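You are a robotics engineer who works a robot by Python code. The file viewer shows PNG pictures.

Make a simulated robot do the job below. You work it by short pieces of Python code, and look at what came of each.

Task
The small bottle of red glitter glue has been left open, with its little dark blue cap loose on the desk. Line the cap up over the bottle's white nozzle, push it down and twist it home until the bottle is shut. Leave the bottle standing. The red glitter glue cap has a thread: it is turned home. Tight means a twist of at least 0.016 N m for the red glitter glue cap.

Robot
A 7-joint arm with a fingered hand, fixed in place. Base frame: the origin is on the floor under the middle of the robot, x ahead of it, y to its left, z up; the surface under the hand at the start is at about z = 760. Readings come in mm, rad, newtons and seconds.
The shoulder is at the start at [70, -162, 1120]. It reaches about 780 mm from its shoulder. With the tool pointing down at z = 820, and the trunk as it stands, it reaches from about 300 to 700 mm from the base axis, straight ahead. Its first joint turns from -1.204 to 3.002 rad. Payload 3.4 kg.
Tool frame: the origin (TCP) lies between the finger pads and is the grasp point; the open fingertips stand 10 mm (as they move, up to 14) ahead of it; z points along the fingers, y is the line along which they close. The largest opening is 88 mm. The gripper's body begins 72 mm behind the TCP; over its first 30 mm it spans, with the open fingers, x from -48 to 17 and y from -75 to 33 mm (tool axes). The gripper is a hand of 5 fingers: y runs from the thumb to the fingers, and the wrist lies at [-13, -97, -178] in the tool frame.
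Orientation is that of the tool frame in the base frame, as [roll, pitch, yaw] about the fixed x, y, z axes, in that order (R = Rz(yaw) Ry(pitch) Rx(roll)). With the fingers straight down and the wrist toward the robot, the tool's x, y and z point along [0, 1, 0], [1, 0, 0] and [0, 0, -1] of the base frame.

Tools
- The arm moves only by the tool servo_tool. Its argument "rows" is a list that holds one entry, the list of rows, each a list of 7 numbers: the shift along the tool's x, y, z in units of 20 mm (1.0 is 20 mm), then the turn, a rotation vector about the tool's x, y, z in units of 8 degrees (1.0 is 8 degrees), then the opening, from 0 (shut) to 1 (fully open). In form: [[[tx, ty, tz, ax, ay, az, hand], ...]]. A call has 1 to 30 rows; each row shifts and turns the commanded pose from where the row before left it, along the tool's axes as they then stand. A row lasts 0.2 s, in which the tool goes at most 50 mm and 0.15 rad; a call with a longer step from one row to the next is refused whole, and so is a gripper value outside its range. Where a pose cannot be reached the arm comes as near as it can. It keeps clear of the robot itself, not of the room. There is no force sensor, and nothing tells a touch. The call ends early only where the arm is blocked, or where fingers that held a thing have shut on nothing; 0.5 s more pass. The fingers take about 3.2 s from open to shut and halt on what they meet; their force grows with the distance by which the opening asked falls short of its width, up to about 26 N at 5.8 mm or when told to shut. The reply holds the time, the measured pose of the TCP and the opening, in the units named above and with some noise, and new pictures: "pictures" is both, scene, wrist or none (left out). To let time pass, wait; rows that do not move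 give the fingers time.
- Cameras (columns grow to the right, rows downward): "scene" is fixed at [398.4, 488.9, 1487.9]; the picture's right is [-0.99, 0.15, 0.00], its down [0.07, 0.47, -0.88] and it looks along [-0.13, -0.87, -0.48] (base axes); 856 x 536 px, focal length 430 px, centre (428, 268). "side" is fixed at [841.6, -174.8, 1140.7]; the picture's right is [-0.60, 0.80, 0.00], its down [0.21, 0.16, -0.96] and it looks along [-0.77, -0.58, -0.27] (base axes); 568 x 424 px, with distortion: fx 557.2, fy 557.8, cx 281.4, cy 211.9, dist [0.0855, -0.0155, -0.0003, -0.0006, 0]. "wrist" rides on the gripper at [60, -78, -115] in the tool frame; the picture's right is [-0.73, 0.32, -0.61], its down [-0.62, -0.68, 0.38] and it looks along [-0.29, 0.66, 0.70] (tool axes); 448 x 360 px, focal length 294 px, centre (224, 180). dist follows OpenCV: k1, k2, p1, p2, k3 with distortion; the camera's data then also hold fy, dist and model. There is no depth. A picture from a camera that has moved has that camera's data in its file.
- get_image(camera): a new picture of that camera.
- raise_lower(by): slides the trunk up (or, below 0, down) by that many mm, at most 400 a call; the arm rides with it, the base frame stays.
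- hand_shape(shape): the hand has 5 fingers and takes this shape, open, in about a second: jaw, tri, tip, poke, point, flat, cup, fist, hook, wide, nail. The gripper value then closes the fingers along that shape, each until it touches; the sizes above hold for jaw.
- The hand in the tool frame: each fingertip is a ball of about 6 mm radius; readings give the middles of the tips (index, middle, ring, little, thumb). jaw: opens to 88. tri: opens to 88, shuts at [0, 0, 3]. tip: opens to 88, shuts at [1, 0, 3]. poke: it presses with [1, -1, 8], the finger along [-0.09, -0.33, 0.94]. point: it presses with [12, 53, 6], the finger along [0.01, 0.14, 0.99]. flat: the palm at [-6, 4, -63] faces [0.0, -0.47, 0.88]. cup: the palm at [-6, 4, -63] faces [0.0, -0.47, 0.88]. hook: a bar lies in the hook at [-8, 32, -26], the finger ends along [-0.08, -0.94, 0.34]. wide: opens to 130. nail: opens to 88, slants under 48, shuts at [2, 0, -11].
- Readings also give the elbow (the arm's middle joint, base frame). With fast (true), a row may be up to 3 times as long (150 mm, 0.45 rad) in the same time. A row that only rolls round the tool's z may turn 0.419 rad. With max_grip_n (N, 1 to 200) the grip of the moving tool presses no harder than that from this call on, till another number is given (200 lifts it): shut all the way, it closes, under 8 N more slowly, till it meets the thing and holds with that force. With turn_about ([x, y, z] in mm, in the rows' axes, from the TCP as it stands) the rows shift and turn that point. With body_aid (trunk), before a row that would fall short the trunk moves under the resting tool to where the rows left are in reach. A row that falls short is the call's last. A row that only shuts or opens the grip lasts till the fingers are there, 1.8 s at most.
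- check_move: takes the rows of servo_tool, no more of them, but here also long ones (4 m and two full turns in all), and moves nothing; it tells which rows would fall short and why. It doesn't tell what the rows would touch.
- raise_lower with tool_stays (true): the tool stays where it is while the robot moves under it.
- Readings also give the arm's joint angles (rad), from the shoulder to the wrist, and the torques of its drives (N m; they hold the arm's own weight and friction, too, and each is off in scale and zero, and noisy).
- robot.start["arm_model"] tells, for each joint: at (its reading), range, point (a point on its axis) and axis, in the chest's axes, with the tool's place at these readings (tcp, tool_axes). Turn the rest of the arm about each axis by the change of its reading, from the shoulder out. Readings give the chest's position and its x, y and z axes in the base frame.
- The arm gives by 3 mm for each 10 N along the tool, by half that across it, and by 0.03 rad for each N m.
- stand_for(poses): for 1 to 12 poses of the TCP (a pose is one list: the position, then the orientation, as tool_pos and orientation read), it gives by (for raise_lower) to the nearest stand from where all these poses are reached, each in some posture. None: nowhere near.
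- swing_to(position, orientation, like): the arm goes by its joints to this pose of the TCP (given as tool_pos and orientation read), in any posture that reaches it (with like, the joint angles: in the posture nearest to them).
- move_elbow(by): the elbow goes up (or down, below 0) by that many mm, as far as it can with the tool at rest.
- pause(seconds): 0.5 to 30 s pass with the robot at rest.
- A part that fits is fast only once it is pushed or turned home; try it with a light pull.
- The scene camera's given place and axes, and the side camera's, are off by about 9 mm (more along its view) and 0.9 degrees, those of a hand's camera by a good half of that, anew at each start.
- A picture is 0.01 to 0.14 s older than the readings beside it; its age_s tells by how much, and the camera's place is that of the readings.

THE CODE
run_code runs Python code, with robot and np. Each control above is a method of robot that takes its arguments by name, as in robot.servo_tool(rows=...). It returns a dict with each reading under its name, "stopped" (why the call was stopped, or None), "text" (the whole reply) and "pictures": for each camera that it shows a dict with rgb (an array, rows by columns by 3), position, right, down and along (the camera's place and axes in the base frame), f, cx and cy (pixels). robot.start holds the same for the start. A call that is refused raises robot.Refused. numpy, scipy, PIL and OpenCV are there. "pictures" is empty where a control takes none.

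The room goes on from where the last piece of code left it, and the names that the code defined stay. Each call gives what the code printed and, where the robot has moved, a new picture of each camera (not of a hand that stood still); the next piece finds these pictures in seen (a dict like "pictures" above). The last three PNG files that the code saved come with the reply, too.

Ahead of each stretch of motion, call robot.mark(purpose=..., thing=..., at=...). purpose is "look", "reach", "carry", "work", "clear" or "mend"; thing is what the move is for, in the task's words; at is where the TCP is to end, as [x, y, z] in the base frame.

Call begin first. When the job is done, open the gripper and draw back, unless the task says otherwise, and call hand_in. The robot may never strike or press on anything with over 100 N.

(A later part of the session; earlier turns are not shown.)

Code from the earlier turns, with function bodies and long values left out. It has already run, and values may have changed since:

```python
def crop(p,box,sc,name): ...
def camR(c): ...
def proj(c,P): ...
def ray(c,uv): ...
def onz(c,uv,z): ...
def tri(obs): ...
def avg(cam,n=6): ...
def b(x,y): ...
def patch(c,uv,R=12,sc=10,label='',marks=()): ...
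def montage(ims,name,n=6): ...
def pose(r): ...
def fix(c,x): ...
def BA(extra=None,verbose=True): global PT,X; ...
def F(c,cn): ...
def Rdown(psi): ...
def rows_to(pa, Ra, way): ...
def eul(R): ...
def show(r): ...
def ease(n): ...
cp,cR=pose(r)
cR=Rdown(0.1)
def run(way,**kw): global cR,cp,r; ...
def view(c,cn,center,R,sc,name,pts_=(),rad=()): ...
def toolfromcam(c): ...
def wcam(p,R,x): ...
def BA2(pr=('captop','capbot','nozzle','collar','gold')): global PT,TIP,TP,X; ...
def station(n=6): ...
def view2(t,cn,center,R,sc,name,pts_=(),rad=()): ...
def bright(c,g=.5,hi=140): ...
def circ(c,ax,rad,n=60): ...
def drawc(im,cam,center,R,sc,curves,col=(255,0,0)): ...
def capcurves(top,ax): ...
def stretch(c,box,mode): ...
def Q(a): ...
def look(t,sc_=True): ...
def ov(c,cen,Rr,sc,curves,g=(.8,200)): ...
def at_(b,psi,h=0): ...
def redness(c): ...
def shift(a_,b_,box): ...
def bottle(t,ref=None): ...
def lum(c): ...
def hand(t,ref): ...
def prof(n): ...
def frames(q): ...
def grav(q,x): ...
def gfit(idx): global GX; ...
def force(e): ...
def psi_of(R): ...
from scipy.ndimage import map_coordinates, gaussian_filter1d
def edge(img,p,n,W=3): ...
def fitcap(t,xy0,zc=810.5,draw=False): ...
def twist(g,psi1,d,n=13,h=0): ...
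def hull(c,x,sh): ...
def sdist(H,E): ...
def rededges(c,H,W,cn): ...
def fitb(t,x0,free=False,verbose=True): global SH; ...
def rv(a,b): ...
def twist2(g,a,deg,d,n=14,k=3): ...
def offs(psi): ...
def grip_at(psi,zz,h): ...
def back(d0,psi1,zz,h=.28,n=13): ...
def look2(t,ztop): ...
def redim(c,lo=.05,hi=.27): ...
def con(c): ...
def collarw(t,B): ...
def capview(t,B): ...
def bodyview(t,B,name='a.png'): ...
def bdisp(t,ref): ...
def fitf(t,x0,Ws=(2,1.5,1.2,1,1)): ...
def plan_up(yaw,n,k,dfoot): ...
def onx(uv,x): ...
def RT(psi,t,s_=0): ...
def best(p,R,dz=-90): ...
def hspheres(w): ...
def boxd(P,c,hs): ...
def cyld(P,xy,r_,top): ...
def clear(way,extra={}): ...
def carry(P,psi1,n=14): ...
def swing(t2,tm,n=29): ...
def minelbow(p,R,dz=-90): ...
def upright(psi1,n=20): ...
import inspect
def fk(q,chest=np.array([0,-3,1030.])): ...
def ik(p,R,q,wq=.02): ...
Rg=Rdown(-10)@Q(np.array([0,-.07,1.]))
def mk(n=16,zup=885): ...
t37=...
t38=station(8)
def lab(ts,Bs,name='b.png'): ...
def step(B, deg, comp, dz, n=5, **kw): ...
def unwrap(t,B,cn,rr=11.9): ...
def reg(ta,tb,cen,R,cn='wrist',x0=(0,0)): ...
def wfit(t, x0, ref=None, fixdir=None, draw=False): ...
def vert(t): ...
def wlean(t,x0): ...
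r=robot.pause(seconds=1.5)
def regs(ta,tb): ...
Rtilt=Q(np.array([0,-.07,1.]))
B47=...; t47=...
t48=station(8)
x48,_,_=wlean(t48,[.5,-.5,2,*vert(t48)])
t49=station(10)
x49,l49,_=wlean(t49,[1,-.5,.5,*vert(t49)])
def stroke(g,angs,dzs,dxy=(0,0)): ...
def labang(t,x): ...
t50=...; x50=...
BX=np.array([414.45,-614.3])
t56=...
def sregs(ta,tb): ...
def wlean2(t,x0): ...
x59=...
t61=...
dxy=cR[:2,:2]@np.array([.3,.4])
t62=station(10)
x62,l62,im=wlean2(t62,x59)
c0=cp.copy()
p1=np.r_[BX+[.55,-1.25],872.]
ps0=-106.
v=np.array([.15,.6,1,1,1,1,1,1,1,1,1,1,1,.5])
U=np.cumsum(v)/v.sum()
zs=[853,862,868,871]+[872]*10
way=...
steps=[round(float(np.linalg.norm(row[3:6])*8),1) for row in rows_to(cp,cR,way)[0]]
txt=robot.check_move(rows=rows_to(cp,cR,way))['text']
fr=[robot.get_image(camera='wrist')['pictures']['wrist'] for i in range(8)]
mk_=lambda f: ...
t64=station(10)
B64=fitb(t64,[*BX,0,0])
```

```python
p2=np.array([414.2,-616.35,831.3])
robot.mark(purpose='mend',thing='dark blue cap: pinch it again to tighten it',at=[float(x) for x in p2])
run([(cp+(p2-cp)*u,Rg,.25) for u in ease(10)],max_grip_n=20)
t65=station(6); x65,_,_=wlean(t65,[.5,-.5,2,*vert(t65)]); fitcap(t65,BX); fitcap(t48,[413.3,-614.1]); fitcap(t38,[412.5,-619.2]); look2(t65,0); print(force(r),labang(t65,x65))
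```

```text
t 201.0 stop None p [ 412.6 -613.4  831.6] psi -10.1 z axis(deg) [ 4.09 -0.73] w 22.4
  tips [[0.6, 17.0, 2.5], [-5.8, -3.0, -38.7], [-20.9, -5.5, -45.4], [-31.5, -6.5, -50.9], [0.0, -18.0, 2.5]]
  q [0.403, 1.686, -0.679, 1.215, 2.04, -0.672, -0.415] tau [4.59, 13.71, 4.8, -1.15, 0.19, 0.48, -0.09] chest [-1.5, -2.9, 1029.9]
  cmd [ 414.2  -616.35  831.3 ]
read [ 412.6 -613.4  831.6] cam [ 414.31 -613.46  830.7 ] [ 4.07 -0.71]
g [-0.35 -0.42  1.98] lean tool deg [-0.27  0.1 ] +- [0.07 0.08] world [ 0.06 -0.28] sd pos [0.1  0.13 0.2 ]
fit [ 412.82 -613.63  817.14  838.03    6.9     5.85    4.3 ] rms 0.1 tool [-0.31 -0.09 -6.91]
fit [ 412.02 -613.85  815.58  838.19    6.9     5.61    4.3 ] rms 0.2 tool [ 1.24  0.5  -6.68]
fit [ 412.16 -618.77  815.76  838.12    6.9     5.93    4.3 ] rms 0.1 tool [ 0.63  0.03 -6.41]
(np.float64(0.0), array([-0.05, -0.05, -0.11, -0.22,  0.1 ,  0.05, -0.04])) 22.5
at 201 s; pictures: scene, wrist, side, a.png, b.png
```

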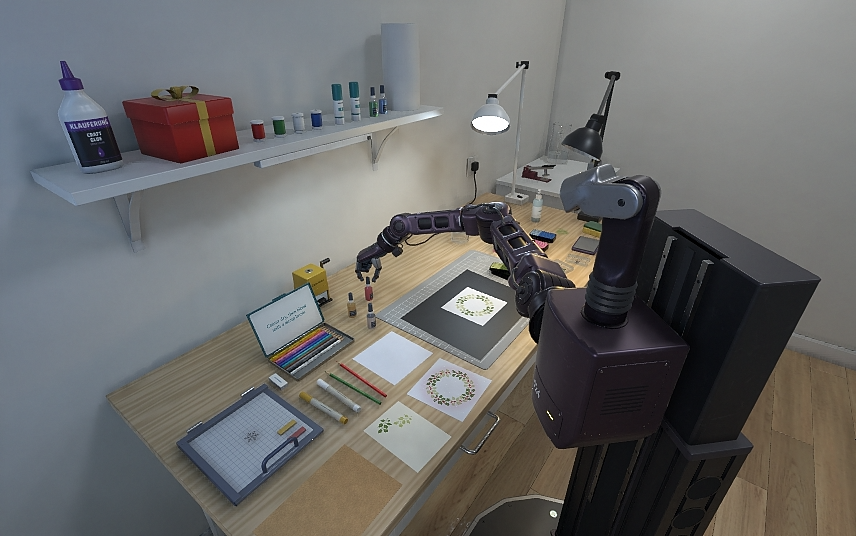

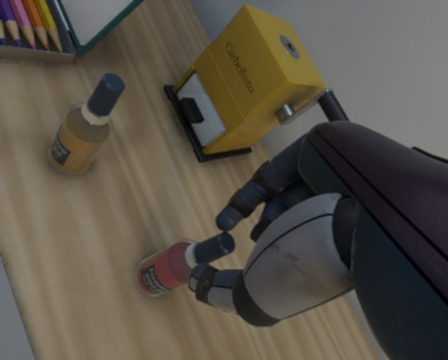

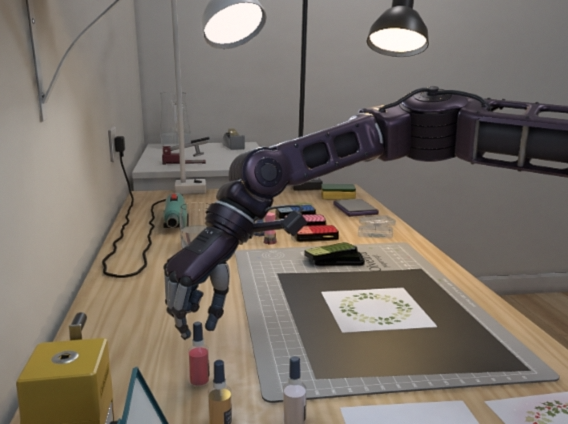

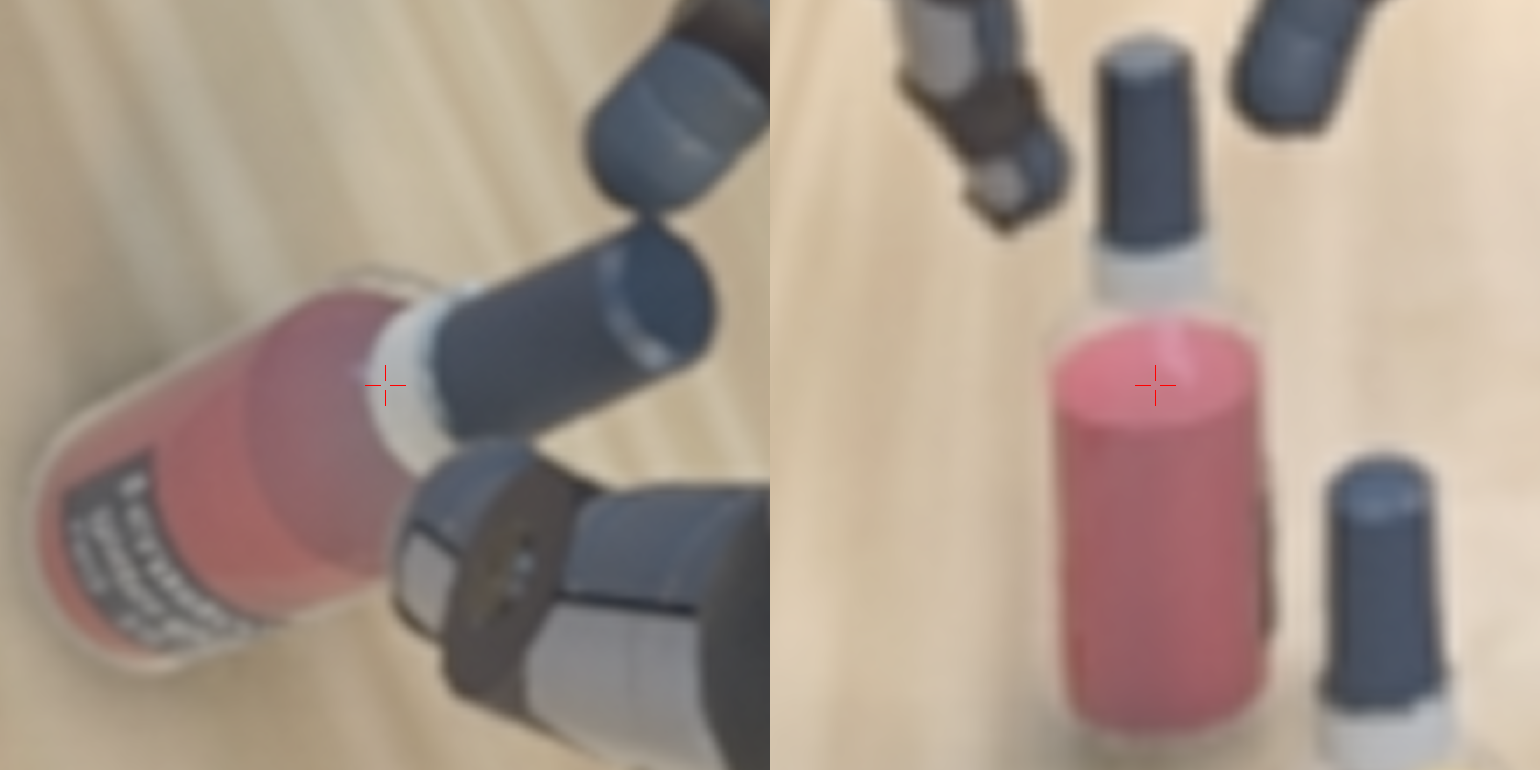

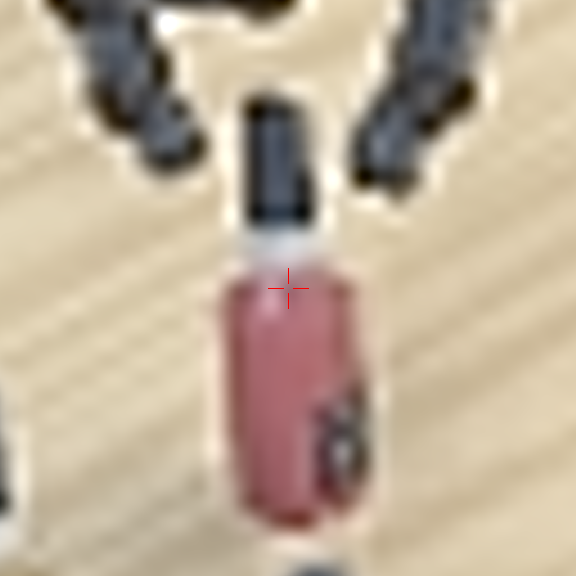

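```python
exec(inspect.getsource(labang) if False else '''
def labang(t,x):
    p,R=t['T']; c=t['C']['wrist']; up=-np.r_[x[3:5],1]; up/=np.linalg.norm(up); f0=x[:3]-69*up; e1=np.cross(up,[0,1.,0]); e1/=np.linalg.norm(e1); e2=np.cross(up,e1)
    A=np.arange(-15,110,.1); rn=c['rgbf'][...,0]; pr=[]
    for h in np.arange(10,22):
        uv=proj(c,(f0+h*up+12*(np.outer(np.cos(np.radians(A)),e1)+np.outer(np.sin(np.radians(A)),e2)))@R.T+p); pr.append(map_coordinates(rn,[uv[:,1],uv[:,0]],order=3))
    return round(A[np.argmin(gaussian_filter1d(np.mean(pr,0),15,order=1,mode='nearest'))],1)
''')
pg=cp+cR@np.array([-.75,0,0])+[0,0,-.6]
run([(pg,cR,0)]*7,max_grip_n=7.5)
t66=station(8); x66,l66,_=wlean(t66,[.5,-.5,.5,*vert(t66)]); look2(t66,0); print(force(r),labang(t65,x65),labang(t66,x66)); regs(t49,t66)
```

```text
t 203.4 stop None p [ 413.7 -615.2  830.8] psi -10.1 z axis(deg) [ 4.09 -0.73] w 7.4
  tips [[0.7, 8.6, 4.3], [-6.9, -2.8, -45.2], [-21.2, -5.8, -50.7], [-29.8, -6.1, -55.9], [0.2, -12.0, 2.2]]
  q [0.405, 1.681, -0.677, 1.208, 2.04, -0.675, -0.422] tau [4.62, 13.53, 4.76, -0.94, 0.06, 0.4, -0.05] chest [-1.5, -2.8, 1029.9]
  cmd [ 414.07 -617.09  830.7 ]
read [ 413.7 -615.2  830.8] cam [ 414.06 -614.53  829.81] [ 4.1  -0.68]
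g [ 2.28 -5.97 -5.4 ] lean tool deg [ 1.9  -3.41] +- [0.11 0.1 ] world [-3.03  2.47] sd pos [0.15 0.17 0.27]
(np.float64(0.4), array([ 0.09, -0.09, -0.01, -0.06, -0.02,  0.01,  0.  ])) 22.0 22.9
thumb [-0.72  2.84] index [0.65 0.45] captop [3.4 4.5] collar [3.01 3.12] foot [ 0.54 -1.52] wood [-1.64  1.97] mat [-0.63  1.25]
at 203 s; pictures: scene, wrist, side, a.png, b.png
```

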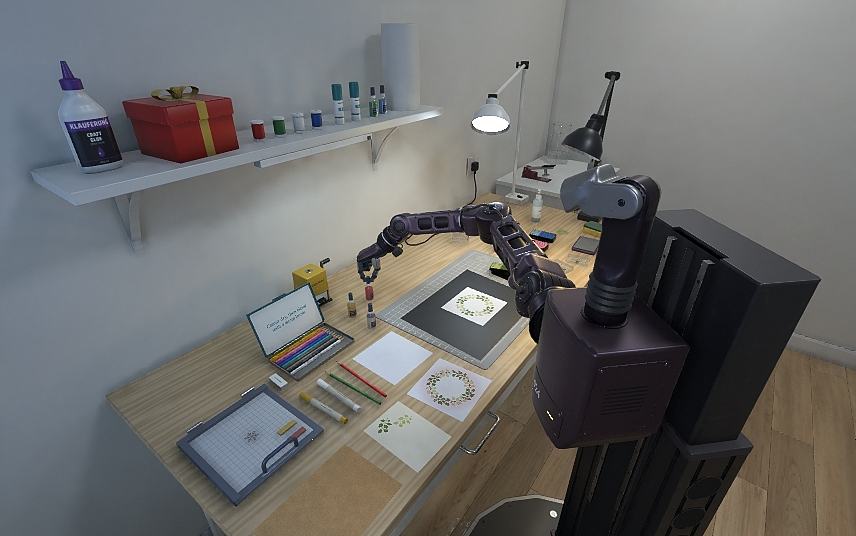

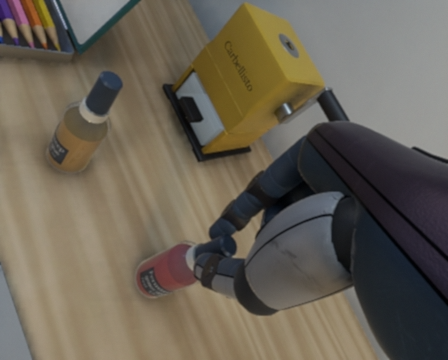

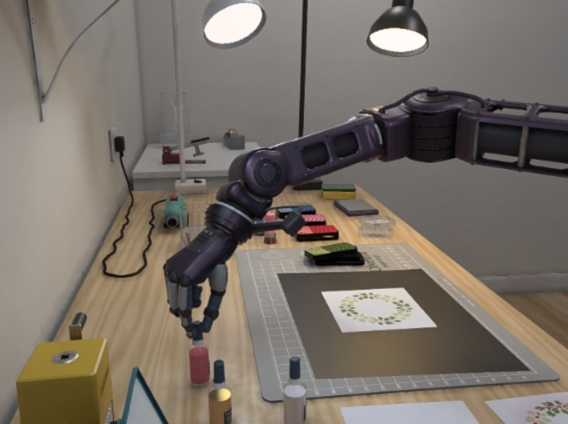

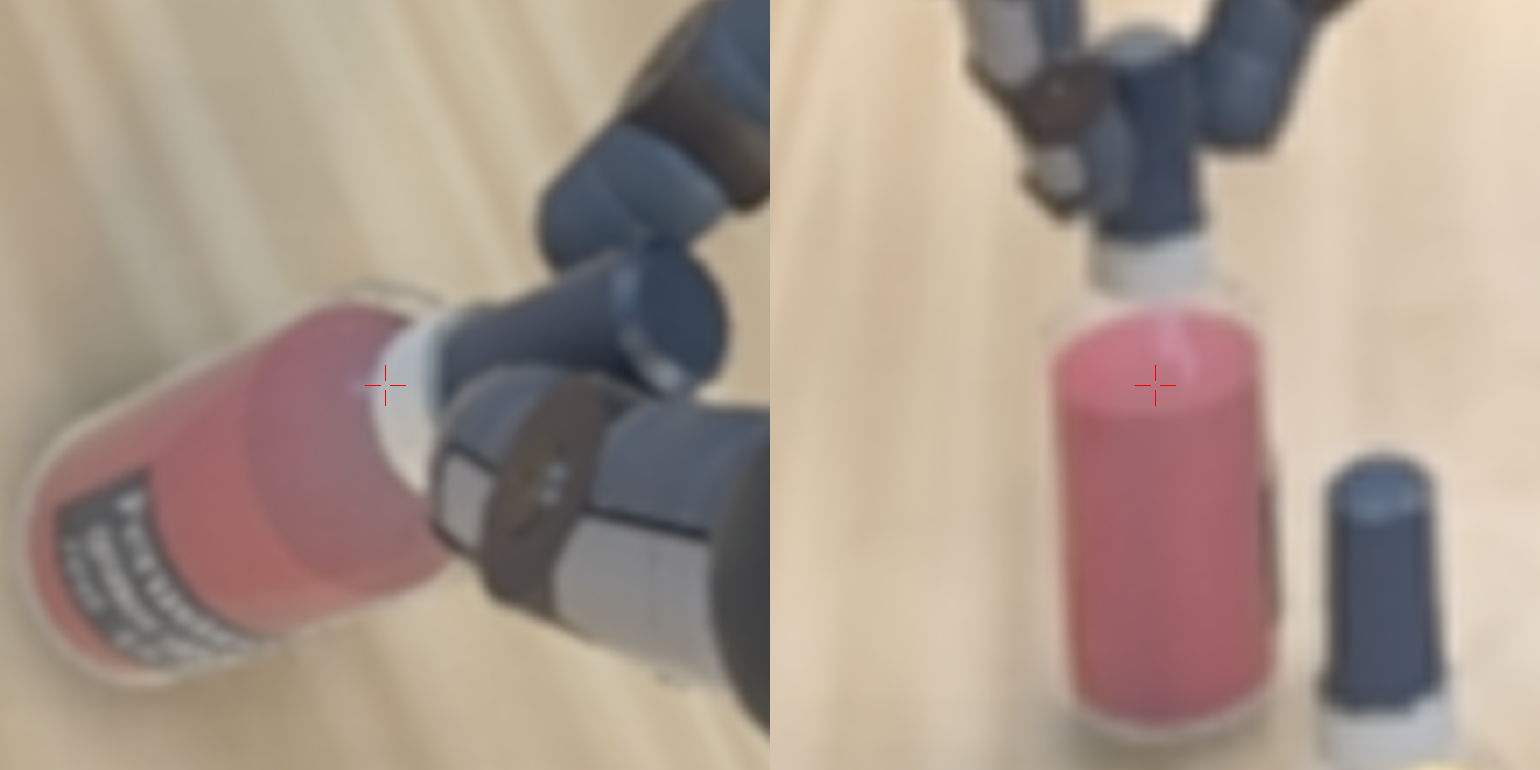

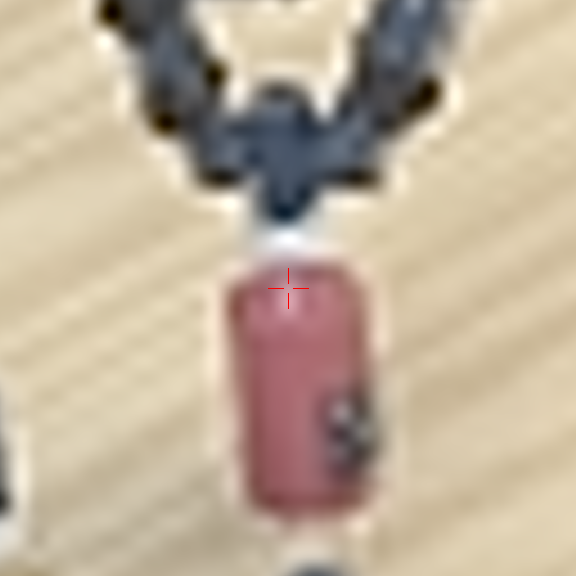

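```python
B66=fitb(t66,[*BX,0,0])
ims=[]
for x0 in([-.5,-2.2,.5,*(vert(t66)+[.02,.02])],[*B66['g'],*B66['a'][:2]]):
    x66,l66,im=wlean(t66,x0); ims.append(im)
montage(ims,'a.png',2); print(labang(t66,x66)); sregs(t65,t66)
```

```text
foot [ 412.42 -614.95  760.64] lean deg [-0.21 -1.7 ] | grip pt in tool [-1.78 -1.71 -0.19] axis in tool [ 1.68 -4.25] | hand [ 414.18 -615.54  829.57] hand-cmd [ 0.11  1.55 -1.13] cost 39
g [ 2.29 -5.99 -5.44] lean tool deg [ 1.91 -3.43] +- [0.1 0.1] world [-3.04  2.48] sd pos [0.14 0.16 0.26]
g [ 2.28 -5.98 -5.41] lean tool deg [ 1.91 -3.42] +- [0.11 0.1 ] world [-3.03  2.48] sd pos [0.15 0.17 0.27]
22.8
side foot [ 0.48 -1.27] fluid [ 0.11 -0.72] cap [-0.4  -0.52] | thumb [5.5  0.63] index [0.45 4.62]
at 203 s; pictures: a.png
```

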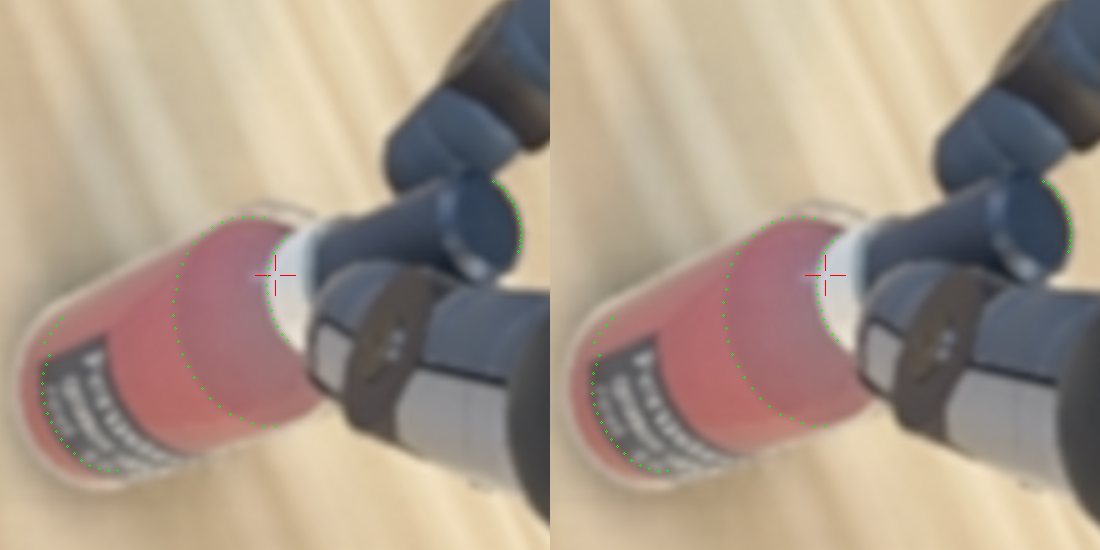

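```python
def sedge(img,p,n,W):
    if n@(p-np.array([187,255.]))<0: n=-n
    s_=np.arange(-W,W+.01,.1); pr=map_coordinates(img[...,0],[p[1]+s_*n[1],p[0]+s_*n[0]],order=1); g=-gaussian_filter1d(pr,5,order=1,mode='nearest'); i=np.argmax(g); return p+n*s_[i],g[i]
exec(inspect.getsource(wfit).replace('edge(rn,q,n,W)','sedge(rn,q,n,W)'))
print('old ref'); x65,_,_=wlean(t65,x65); wlean(t66,[-.5,-2.2,.5,*vert(t66)])
x65,REF,_,_=wfit(t65,x65,fixdir=vert(t65)); print('new ref',x65)
x66,l66,im=wlean(t66,[-.5,-2.2,.5,*vert(t66)]); im.save('a.png'); print(labang(t65,x65),labang(t66,x66))
for t_,x_ in[(t48,x48),(t49,x49),(t50,x50)]: wlean(t_,x_)
```

```text
old ref
g [-0.35 -0.37  2.05] lean tool deg [-0.22  0.19] +- [0.06 0.07] world [ 0.15 -0.25] sd pos [0.09 0.12 0.18]
g [-1.05 -1.88  0.78] lean tool deg [-1.17  0.44] +- [0.06 0.07] world [ 0.23 -1.22] sd pos [0.09 0.1  0.17]
new ref [-0.01 -0.76  1.42 -0.   -0.07]
g [-0.79 -2.12  0.35] lean tool deg [-0.98  0.31] +- [0.05 0.06] world [ 0.13 -1.01] sd pos [0.07 0.09 0.14]
21.6 22.8
g [ 1.88 -0.58  1.03] lean tool deg [ 0.01 -0.17] +- [0.06 0.06] world [-0.16  0.04] sd pos [0.08 0.11 0.17]
g [ 1.79 -1.61  0.14] lean tool deg [ 0.46 -0.28] +- [0.06 0.06] world [-0.19  0.5 ] sd pos [0.08 0.11 0.17]
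g [ 1.77 -1.36 -1.51] lean tool deg [0.04 0.05] +- [0.06 0.07] world [ 0.07 -0.02] sd pos [0.09 0.11 0.17]
at 203 s; pictures: a.png
```

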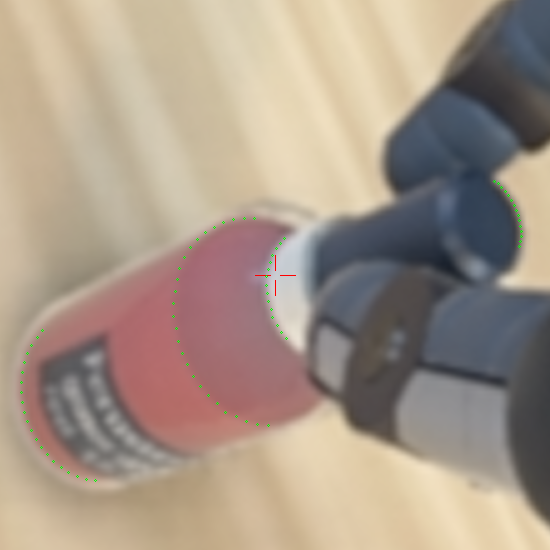

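```python
robot.mark(purpose='work',thing='dark blue cap: press and twist it tight',at=[413.,-616.,824.])
way=stroke(np.array([-1,-2,.5]),[0]*4,[-.5,-1.8,-3.2,-3.9],[-.15,1.2])
run(way)
t67=station(8); x67,l67,_=wlean(t67,[*x66[:2],-.5,*vert(t67)]); look2(t67,0); print(force(r),labang(t67,x67)); regs(t66,t67); regs(t49,t67)
```

```text
t 204.7 stop None p [ 413.9 -613.3  827.2] psi -10.1 z axis(deg) [ 4.12 -0.91] w 8.4
  tips [[2.0, 7.8, 2.8], [-6.9, -3.5, -46.7], [-20.8, -4.5, -53.5], [-30.3, -5.2, -58.2], [0.3, -11.6, 2.4]]
  q [0.401, 1.681, -0.684, 1.215, 2.04, -0.663, -0.417] tau [3.13, 12.23, 3.73, -0.57, -0.03, 0.13, -0.05] chest [-1.8, -2.4, 1029.9]
  cmd [ 413.92 -615.89  826.8 ]
read [ 413.9 -613.3  827.2] cam [ 414.68 -612.88  828.57] [ 4.15 -0.83]
g [-1.52 -1.81 -1.14] lean tool deg [0.17 0.2 ] +- [0.05 0.06] world [0.22 0.13] sd pos [0.08 0.1  0.15]
(np.float64(3.6), array([-0.29, -0.05,  0.13,  0.1 ,  0.02,  0.05,  0.03])) 23.0
thumb [ 0.13 -0.73] index [ 0.38 -0.27] captop [ 2.58 -1.39] collar [ 3.39 -0.02] foot [3.63 0.56] wood [ 4.75 -0.24] mat [3.61 0.78]
thumb [-0.57  2.26] index [1.   0.15] captop [6.59 4.22] collar [6.2  3.21] foot [ 2.64 -1.52] wood [2.94 1.73] mat [2.84 1.71]
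at 205 s; pictures: scene, wrist, side, a.png, b.png
```

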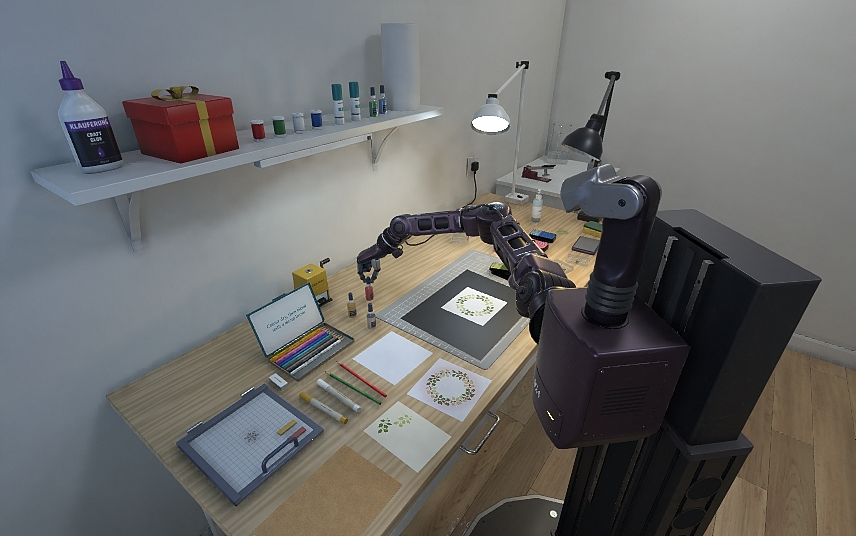

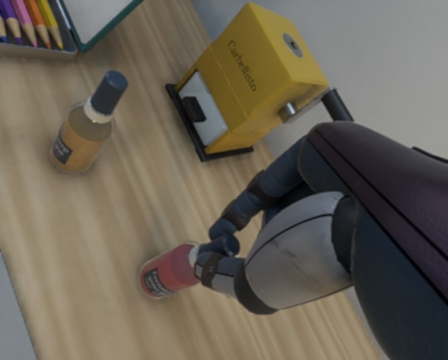

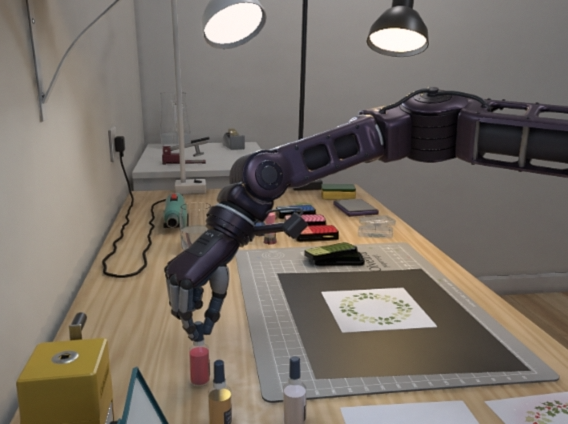

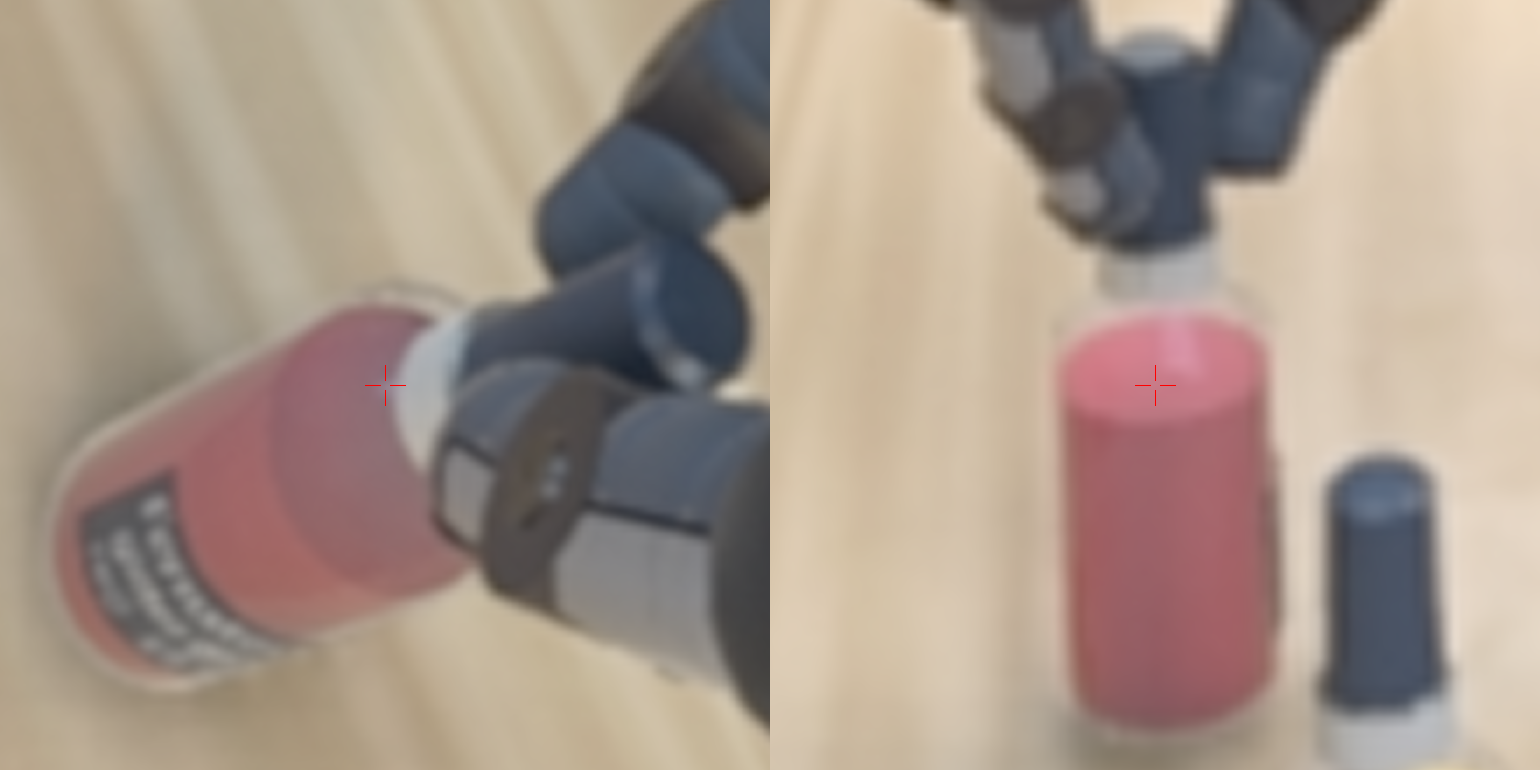

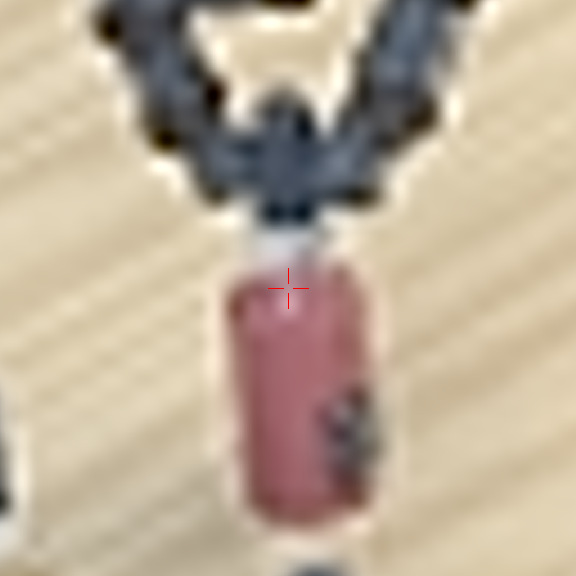

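```python
def fx(uv): return np.array([(-1.78*uv[0]-.73*uv[1])/3.566,(1.13*uv[0]-1.54*uv[1])/3.566]).round(2)
def state(x0,tref):
    t=station(8); x,l,_=wlean(t,[*x0[:3],*vert(t)]); th=fx(reg(tref,t,(207,271),10)); ix=fx(reg(tref,t,(226,216),12)); la=labang(t,x)
    print('F',force(r)[0],'label',la,'world',round(la+psi_of(t['T'][1]),1),'thumb',th,'index',ix,'pad wind-up',round(la-23.0+4.9*(th[0]-ix[0]),1)); look2(t,0); return t,x,l
way=stroke(np.array([-1.7,-1.6,-1.1]),[1,5,10,12],[-.8,-1.4,-1.5,-1.5],[-.25,-.15])
run(way)
t68,x68,l68=state(x67,t67); sregs(t67,t68)
```

```text
t 206.1 stop None p [ 414.5 -614.6  829.1] psi -22.1 z axis(deg) [ 4.  -1.5] w 7.6
  tips [[1.7, 6.5, 2.3], [-7.5, -1.9, -49.0], [-21.5, -3.6, -55.2], [-31.0, -5.2, -59.4], [-1.4, -11.1, 1.9]]
  q [0.29, 1.738, -0.648, 1.328, 1.787, -0.552, 0.051] tau [3.42, 12.35, 3.13, -0.83, -0.1, 0.07, -0.04] chest [-1.1, -1.7, 1029.6]
  cmd [ 413.91 -616.47  825.3 ]
read [ 414.5 -614.6  829.1] cam [ 415.47 -613.36  827.16] [ 4.09 -1.6 ]
g [-2.11 -1.55 -1.84] lean tool deg [-0.07 -0.02] +- [0.05 0.05] world [-0.05 -0.06] sd pos [0.07 0.09 0.14]
F 4.1 label 30.2 world 8.2 thumb [-0.4   0.86] index [ 0.04 -0.17] pad wind-up 5.0
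side foot [-0.86 -0.21] fluid [-0.9  -0.16] cap [-1.25 -0.57] | thumb [ 1.12 -0.82] index [-0.17  0.16]
at 206 s; pictures: scene, wrist, side, a.png, b.png
```

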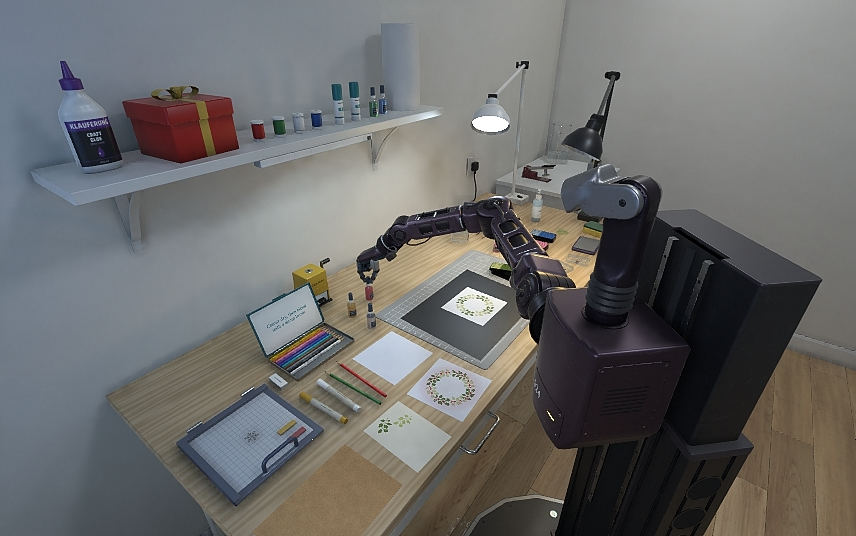

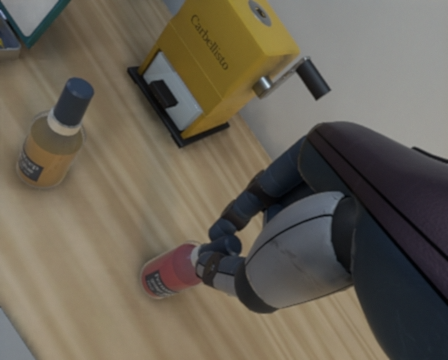

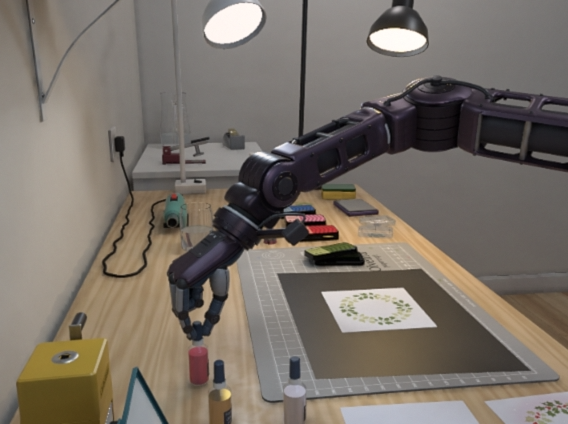

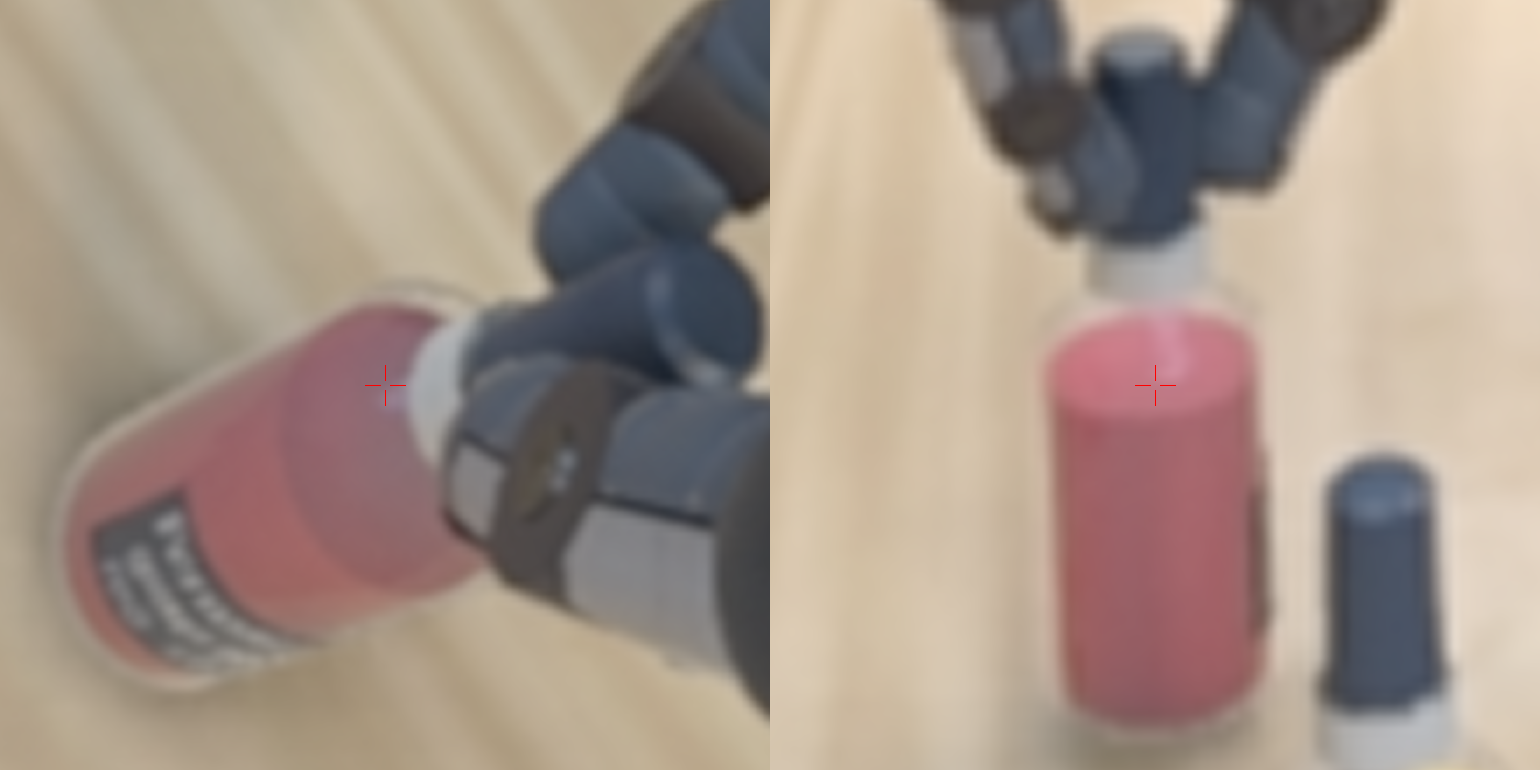

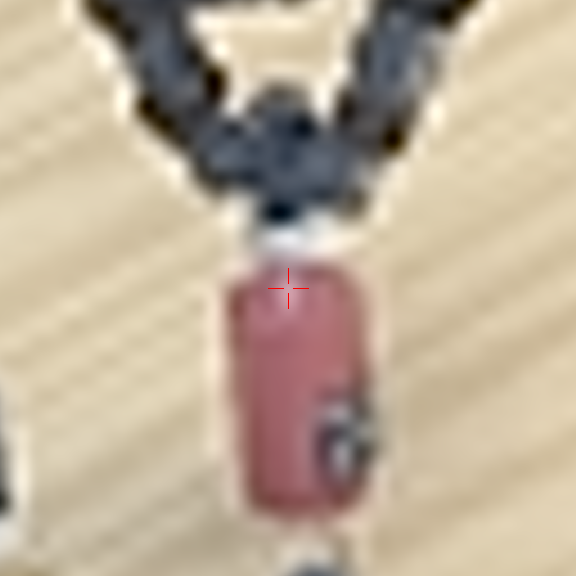

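```python
way=stroke(np.array([-2.3,-1.4,-1.8]),[3,8,11],[0,0,0],cR[:2,:2]@np.array([.25,0]))
run(way)
t69,x69,l69=state(x68,t67); sregs(t68,t69)
```

```text
t 207.0 stop None p [ 414.6 -615.1  829. ] psi -32.8 z axis(deg) [ 3.57 -2.44] w 7.3
  tips [[1.5, 7.7, 3.5], [-7.5, -1.9, -49.0], [-21.5, -3.6, -55.2], [-31.0, -5.2, -59.4], [-1.4, -11.1, 1.9]]
  q [0.14, 1.787, -0.56, 1.414, 1.489, -0.536, 0.541] tau [3.14, 12.77, 3.45, -0.74, -0.15, 0.01, -0.06] chest [-0.8, -0.6, 1030.3]
  cmd [ 414.26 -616.7   825.3 ]
read [ 414.6 -615.1  829. ] cam [ 414.71 -614.28  827.76] [ 3.64 -2.6 ]
g [-2.66 -1.17 -1.64] lean tool deg [0.18 0.1 ] +- [0.05 0.06] world [0.17 0.1 ] sd pos [0.08 0.09 0.14]
F 3.9 label 31.9 world -0.9 thumb [-0.53  1.01] index [-0.   -0.15] pad wind-up 6.3
side foot [-0.22 -0.4 ] fluid [ 0.04 -0.33] cap [ 0.02 -0.1 ] | thumb [ 0.37 -0.15] index [0.09 0.05]
at 207 s; pictures: scene, wrist, side, a.png, b.png
```

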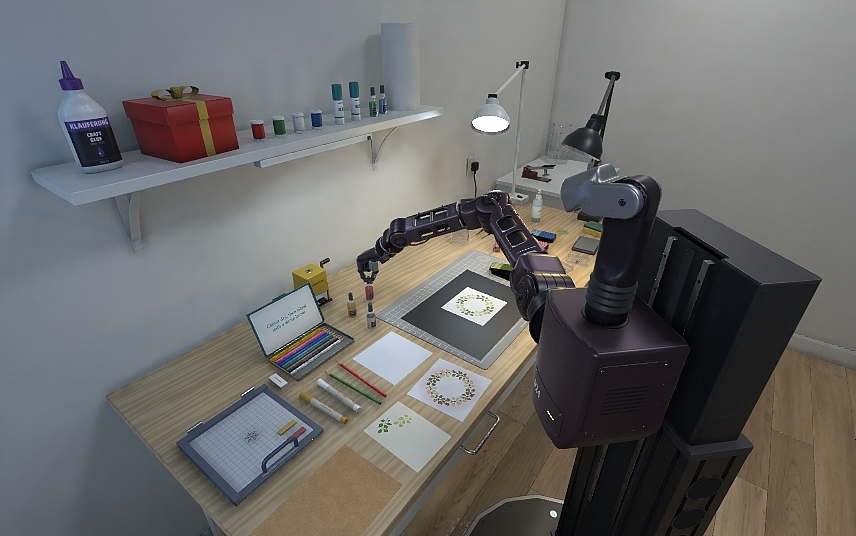

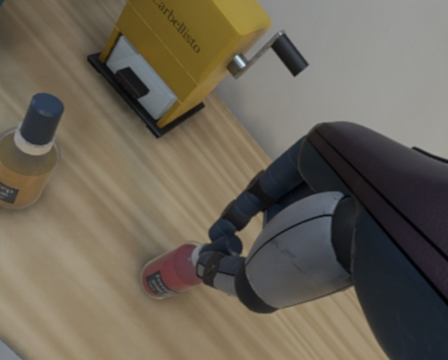

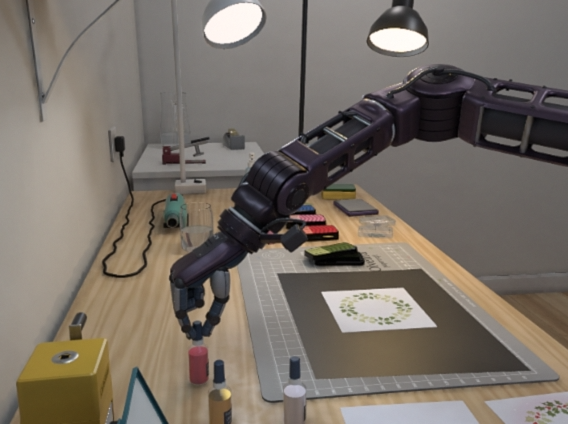

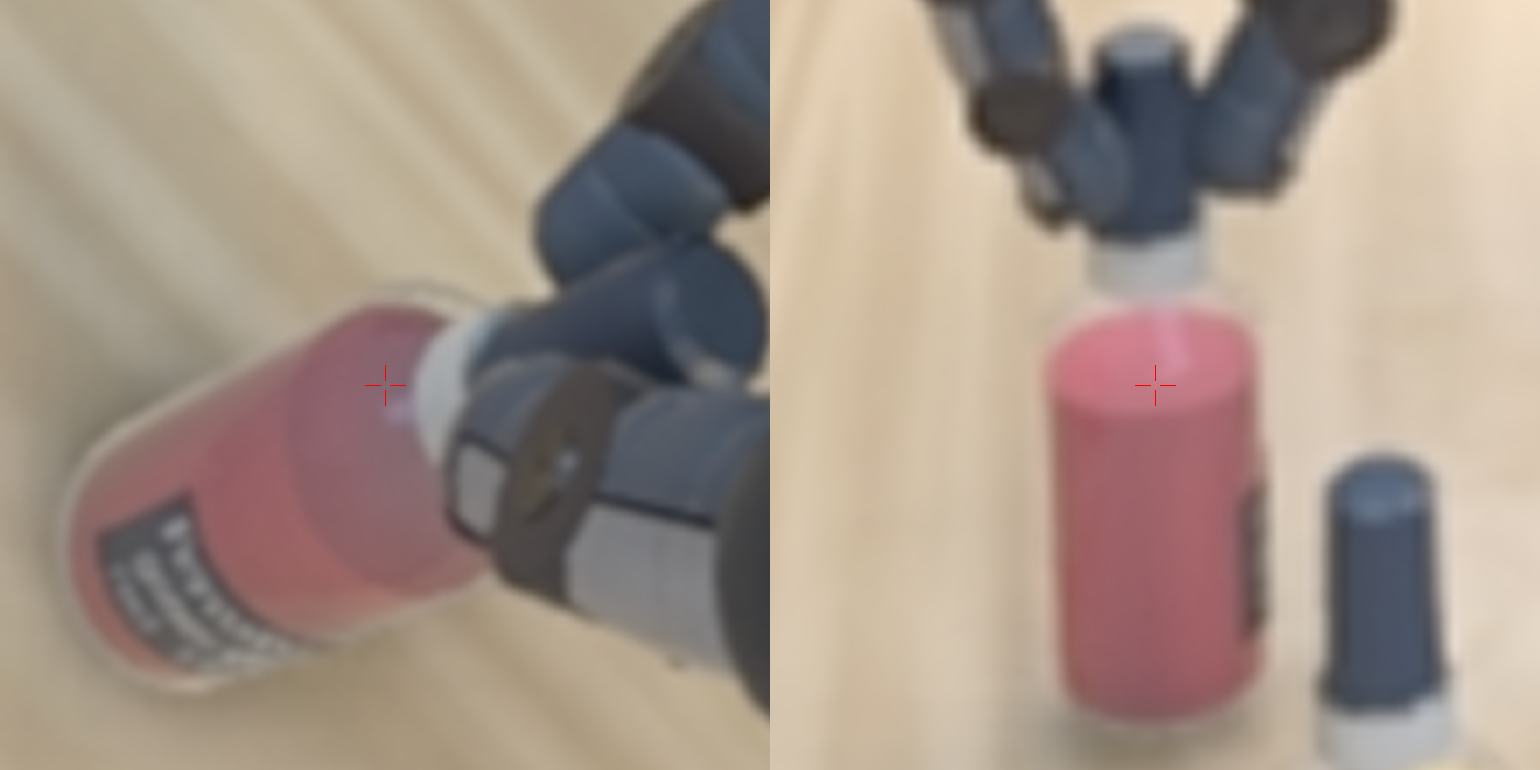

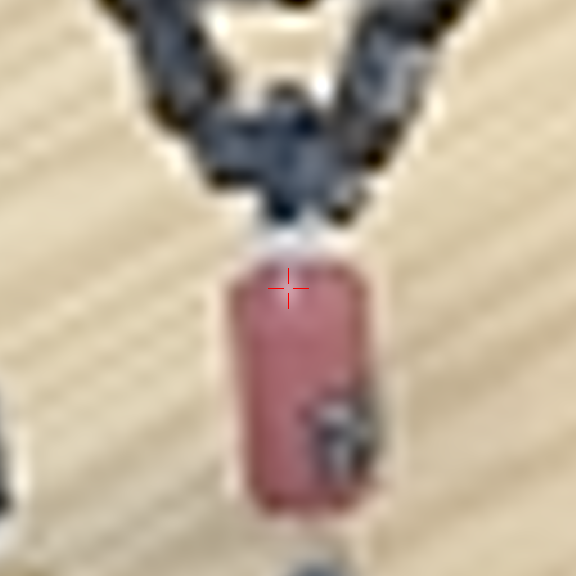

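```python
c0=cp.copy()
robot.mark(purpose='mend',thing='dark blue cap: it is creeping out of the pinch, let go',at=[float(x) for x in c0+[0,0,2.5]])
run([(c0+[0,0,2.5],cR,.27),(c0+[0,0,2.5],cR,.27)])
t70=station(8); B70=fitb(t70,[413,-616,0,0]); x70,l70,_=wlean(t70,[*B70['g'],*vert(t70)]); fitcap(t70,B70['foot'][:2]); look2(t70,0); print(force(r),labang(t70,x70)+psi_of(t70['T'][1]))
```

```text
t 207.8 stop None p [ 414.2 -614.2  826.8] psi -32.8 z axis(deg) [ 3.48 -2.38] w 21.4
  tips [[-0.2, 17.1, 3.3], [-6.8, -3.8, -46.6], [-20.2, -5.0, -53.0], [-31.1, -6.0, -56.9], [-0.5, -19.1, 1.2]]
  q [0.14, 1.787, -0.56, 1.414, 1.489, -0.538, 0.541] tau [4.77, 14.33, 4.84, -1.17, -0.2, 0.44, -0.03] chest [0.3, -3.9, 1029.5]
  cmd [ 414.26 -616.7   827.8 ]
read [ 414.2 -614.2  826.8] cam [ 415.33 -614.8   826.04] [ 3.5  -2.47]
foot [ 412.31 -617.32  760.38] lean deg [-0.28  0.37] | grip pt in tool [-2.59 -1.3  -2.8 ] axis in tool [-0.01 -3.82] | hand [ 414.64 -615.52  826.68] hand-cmd [ 0.38  1.18 -1.12] cost 43
g [-2.66 -1.14 -2.25] lean tool deg [0.   0.24] +- [0.04 0.05] world [ 0.2  -0.13] sd pos [0.07 0.08 0.13]
fit [ 411.81 -615.53  817.25  837.76    6.9     5.91    4.3 ] rms 0.1 tool [ -2.49  -1.08 -11.45]
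(np.float64(-0.1), array([-0.12,  0.09, -0.  ,  0.26, -0.03,  0.04,  0.02])) -1.1943752192483075
at 208 s; pictures: scene, wrist, side, a.png, b.png
```

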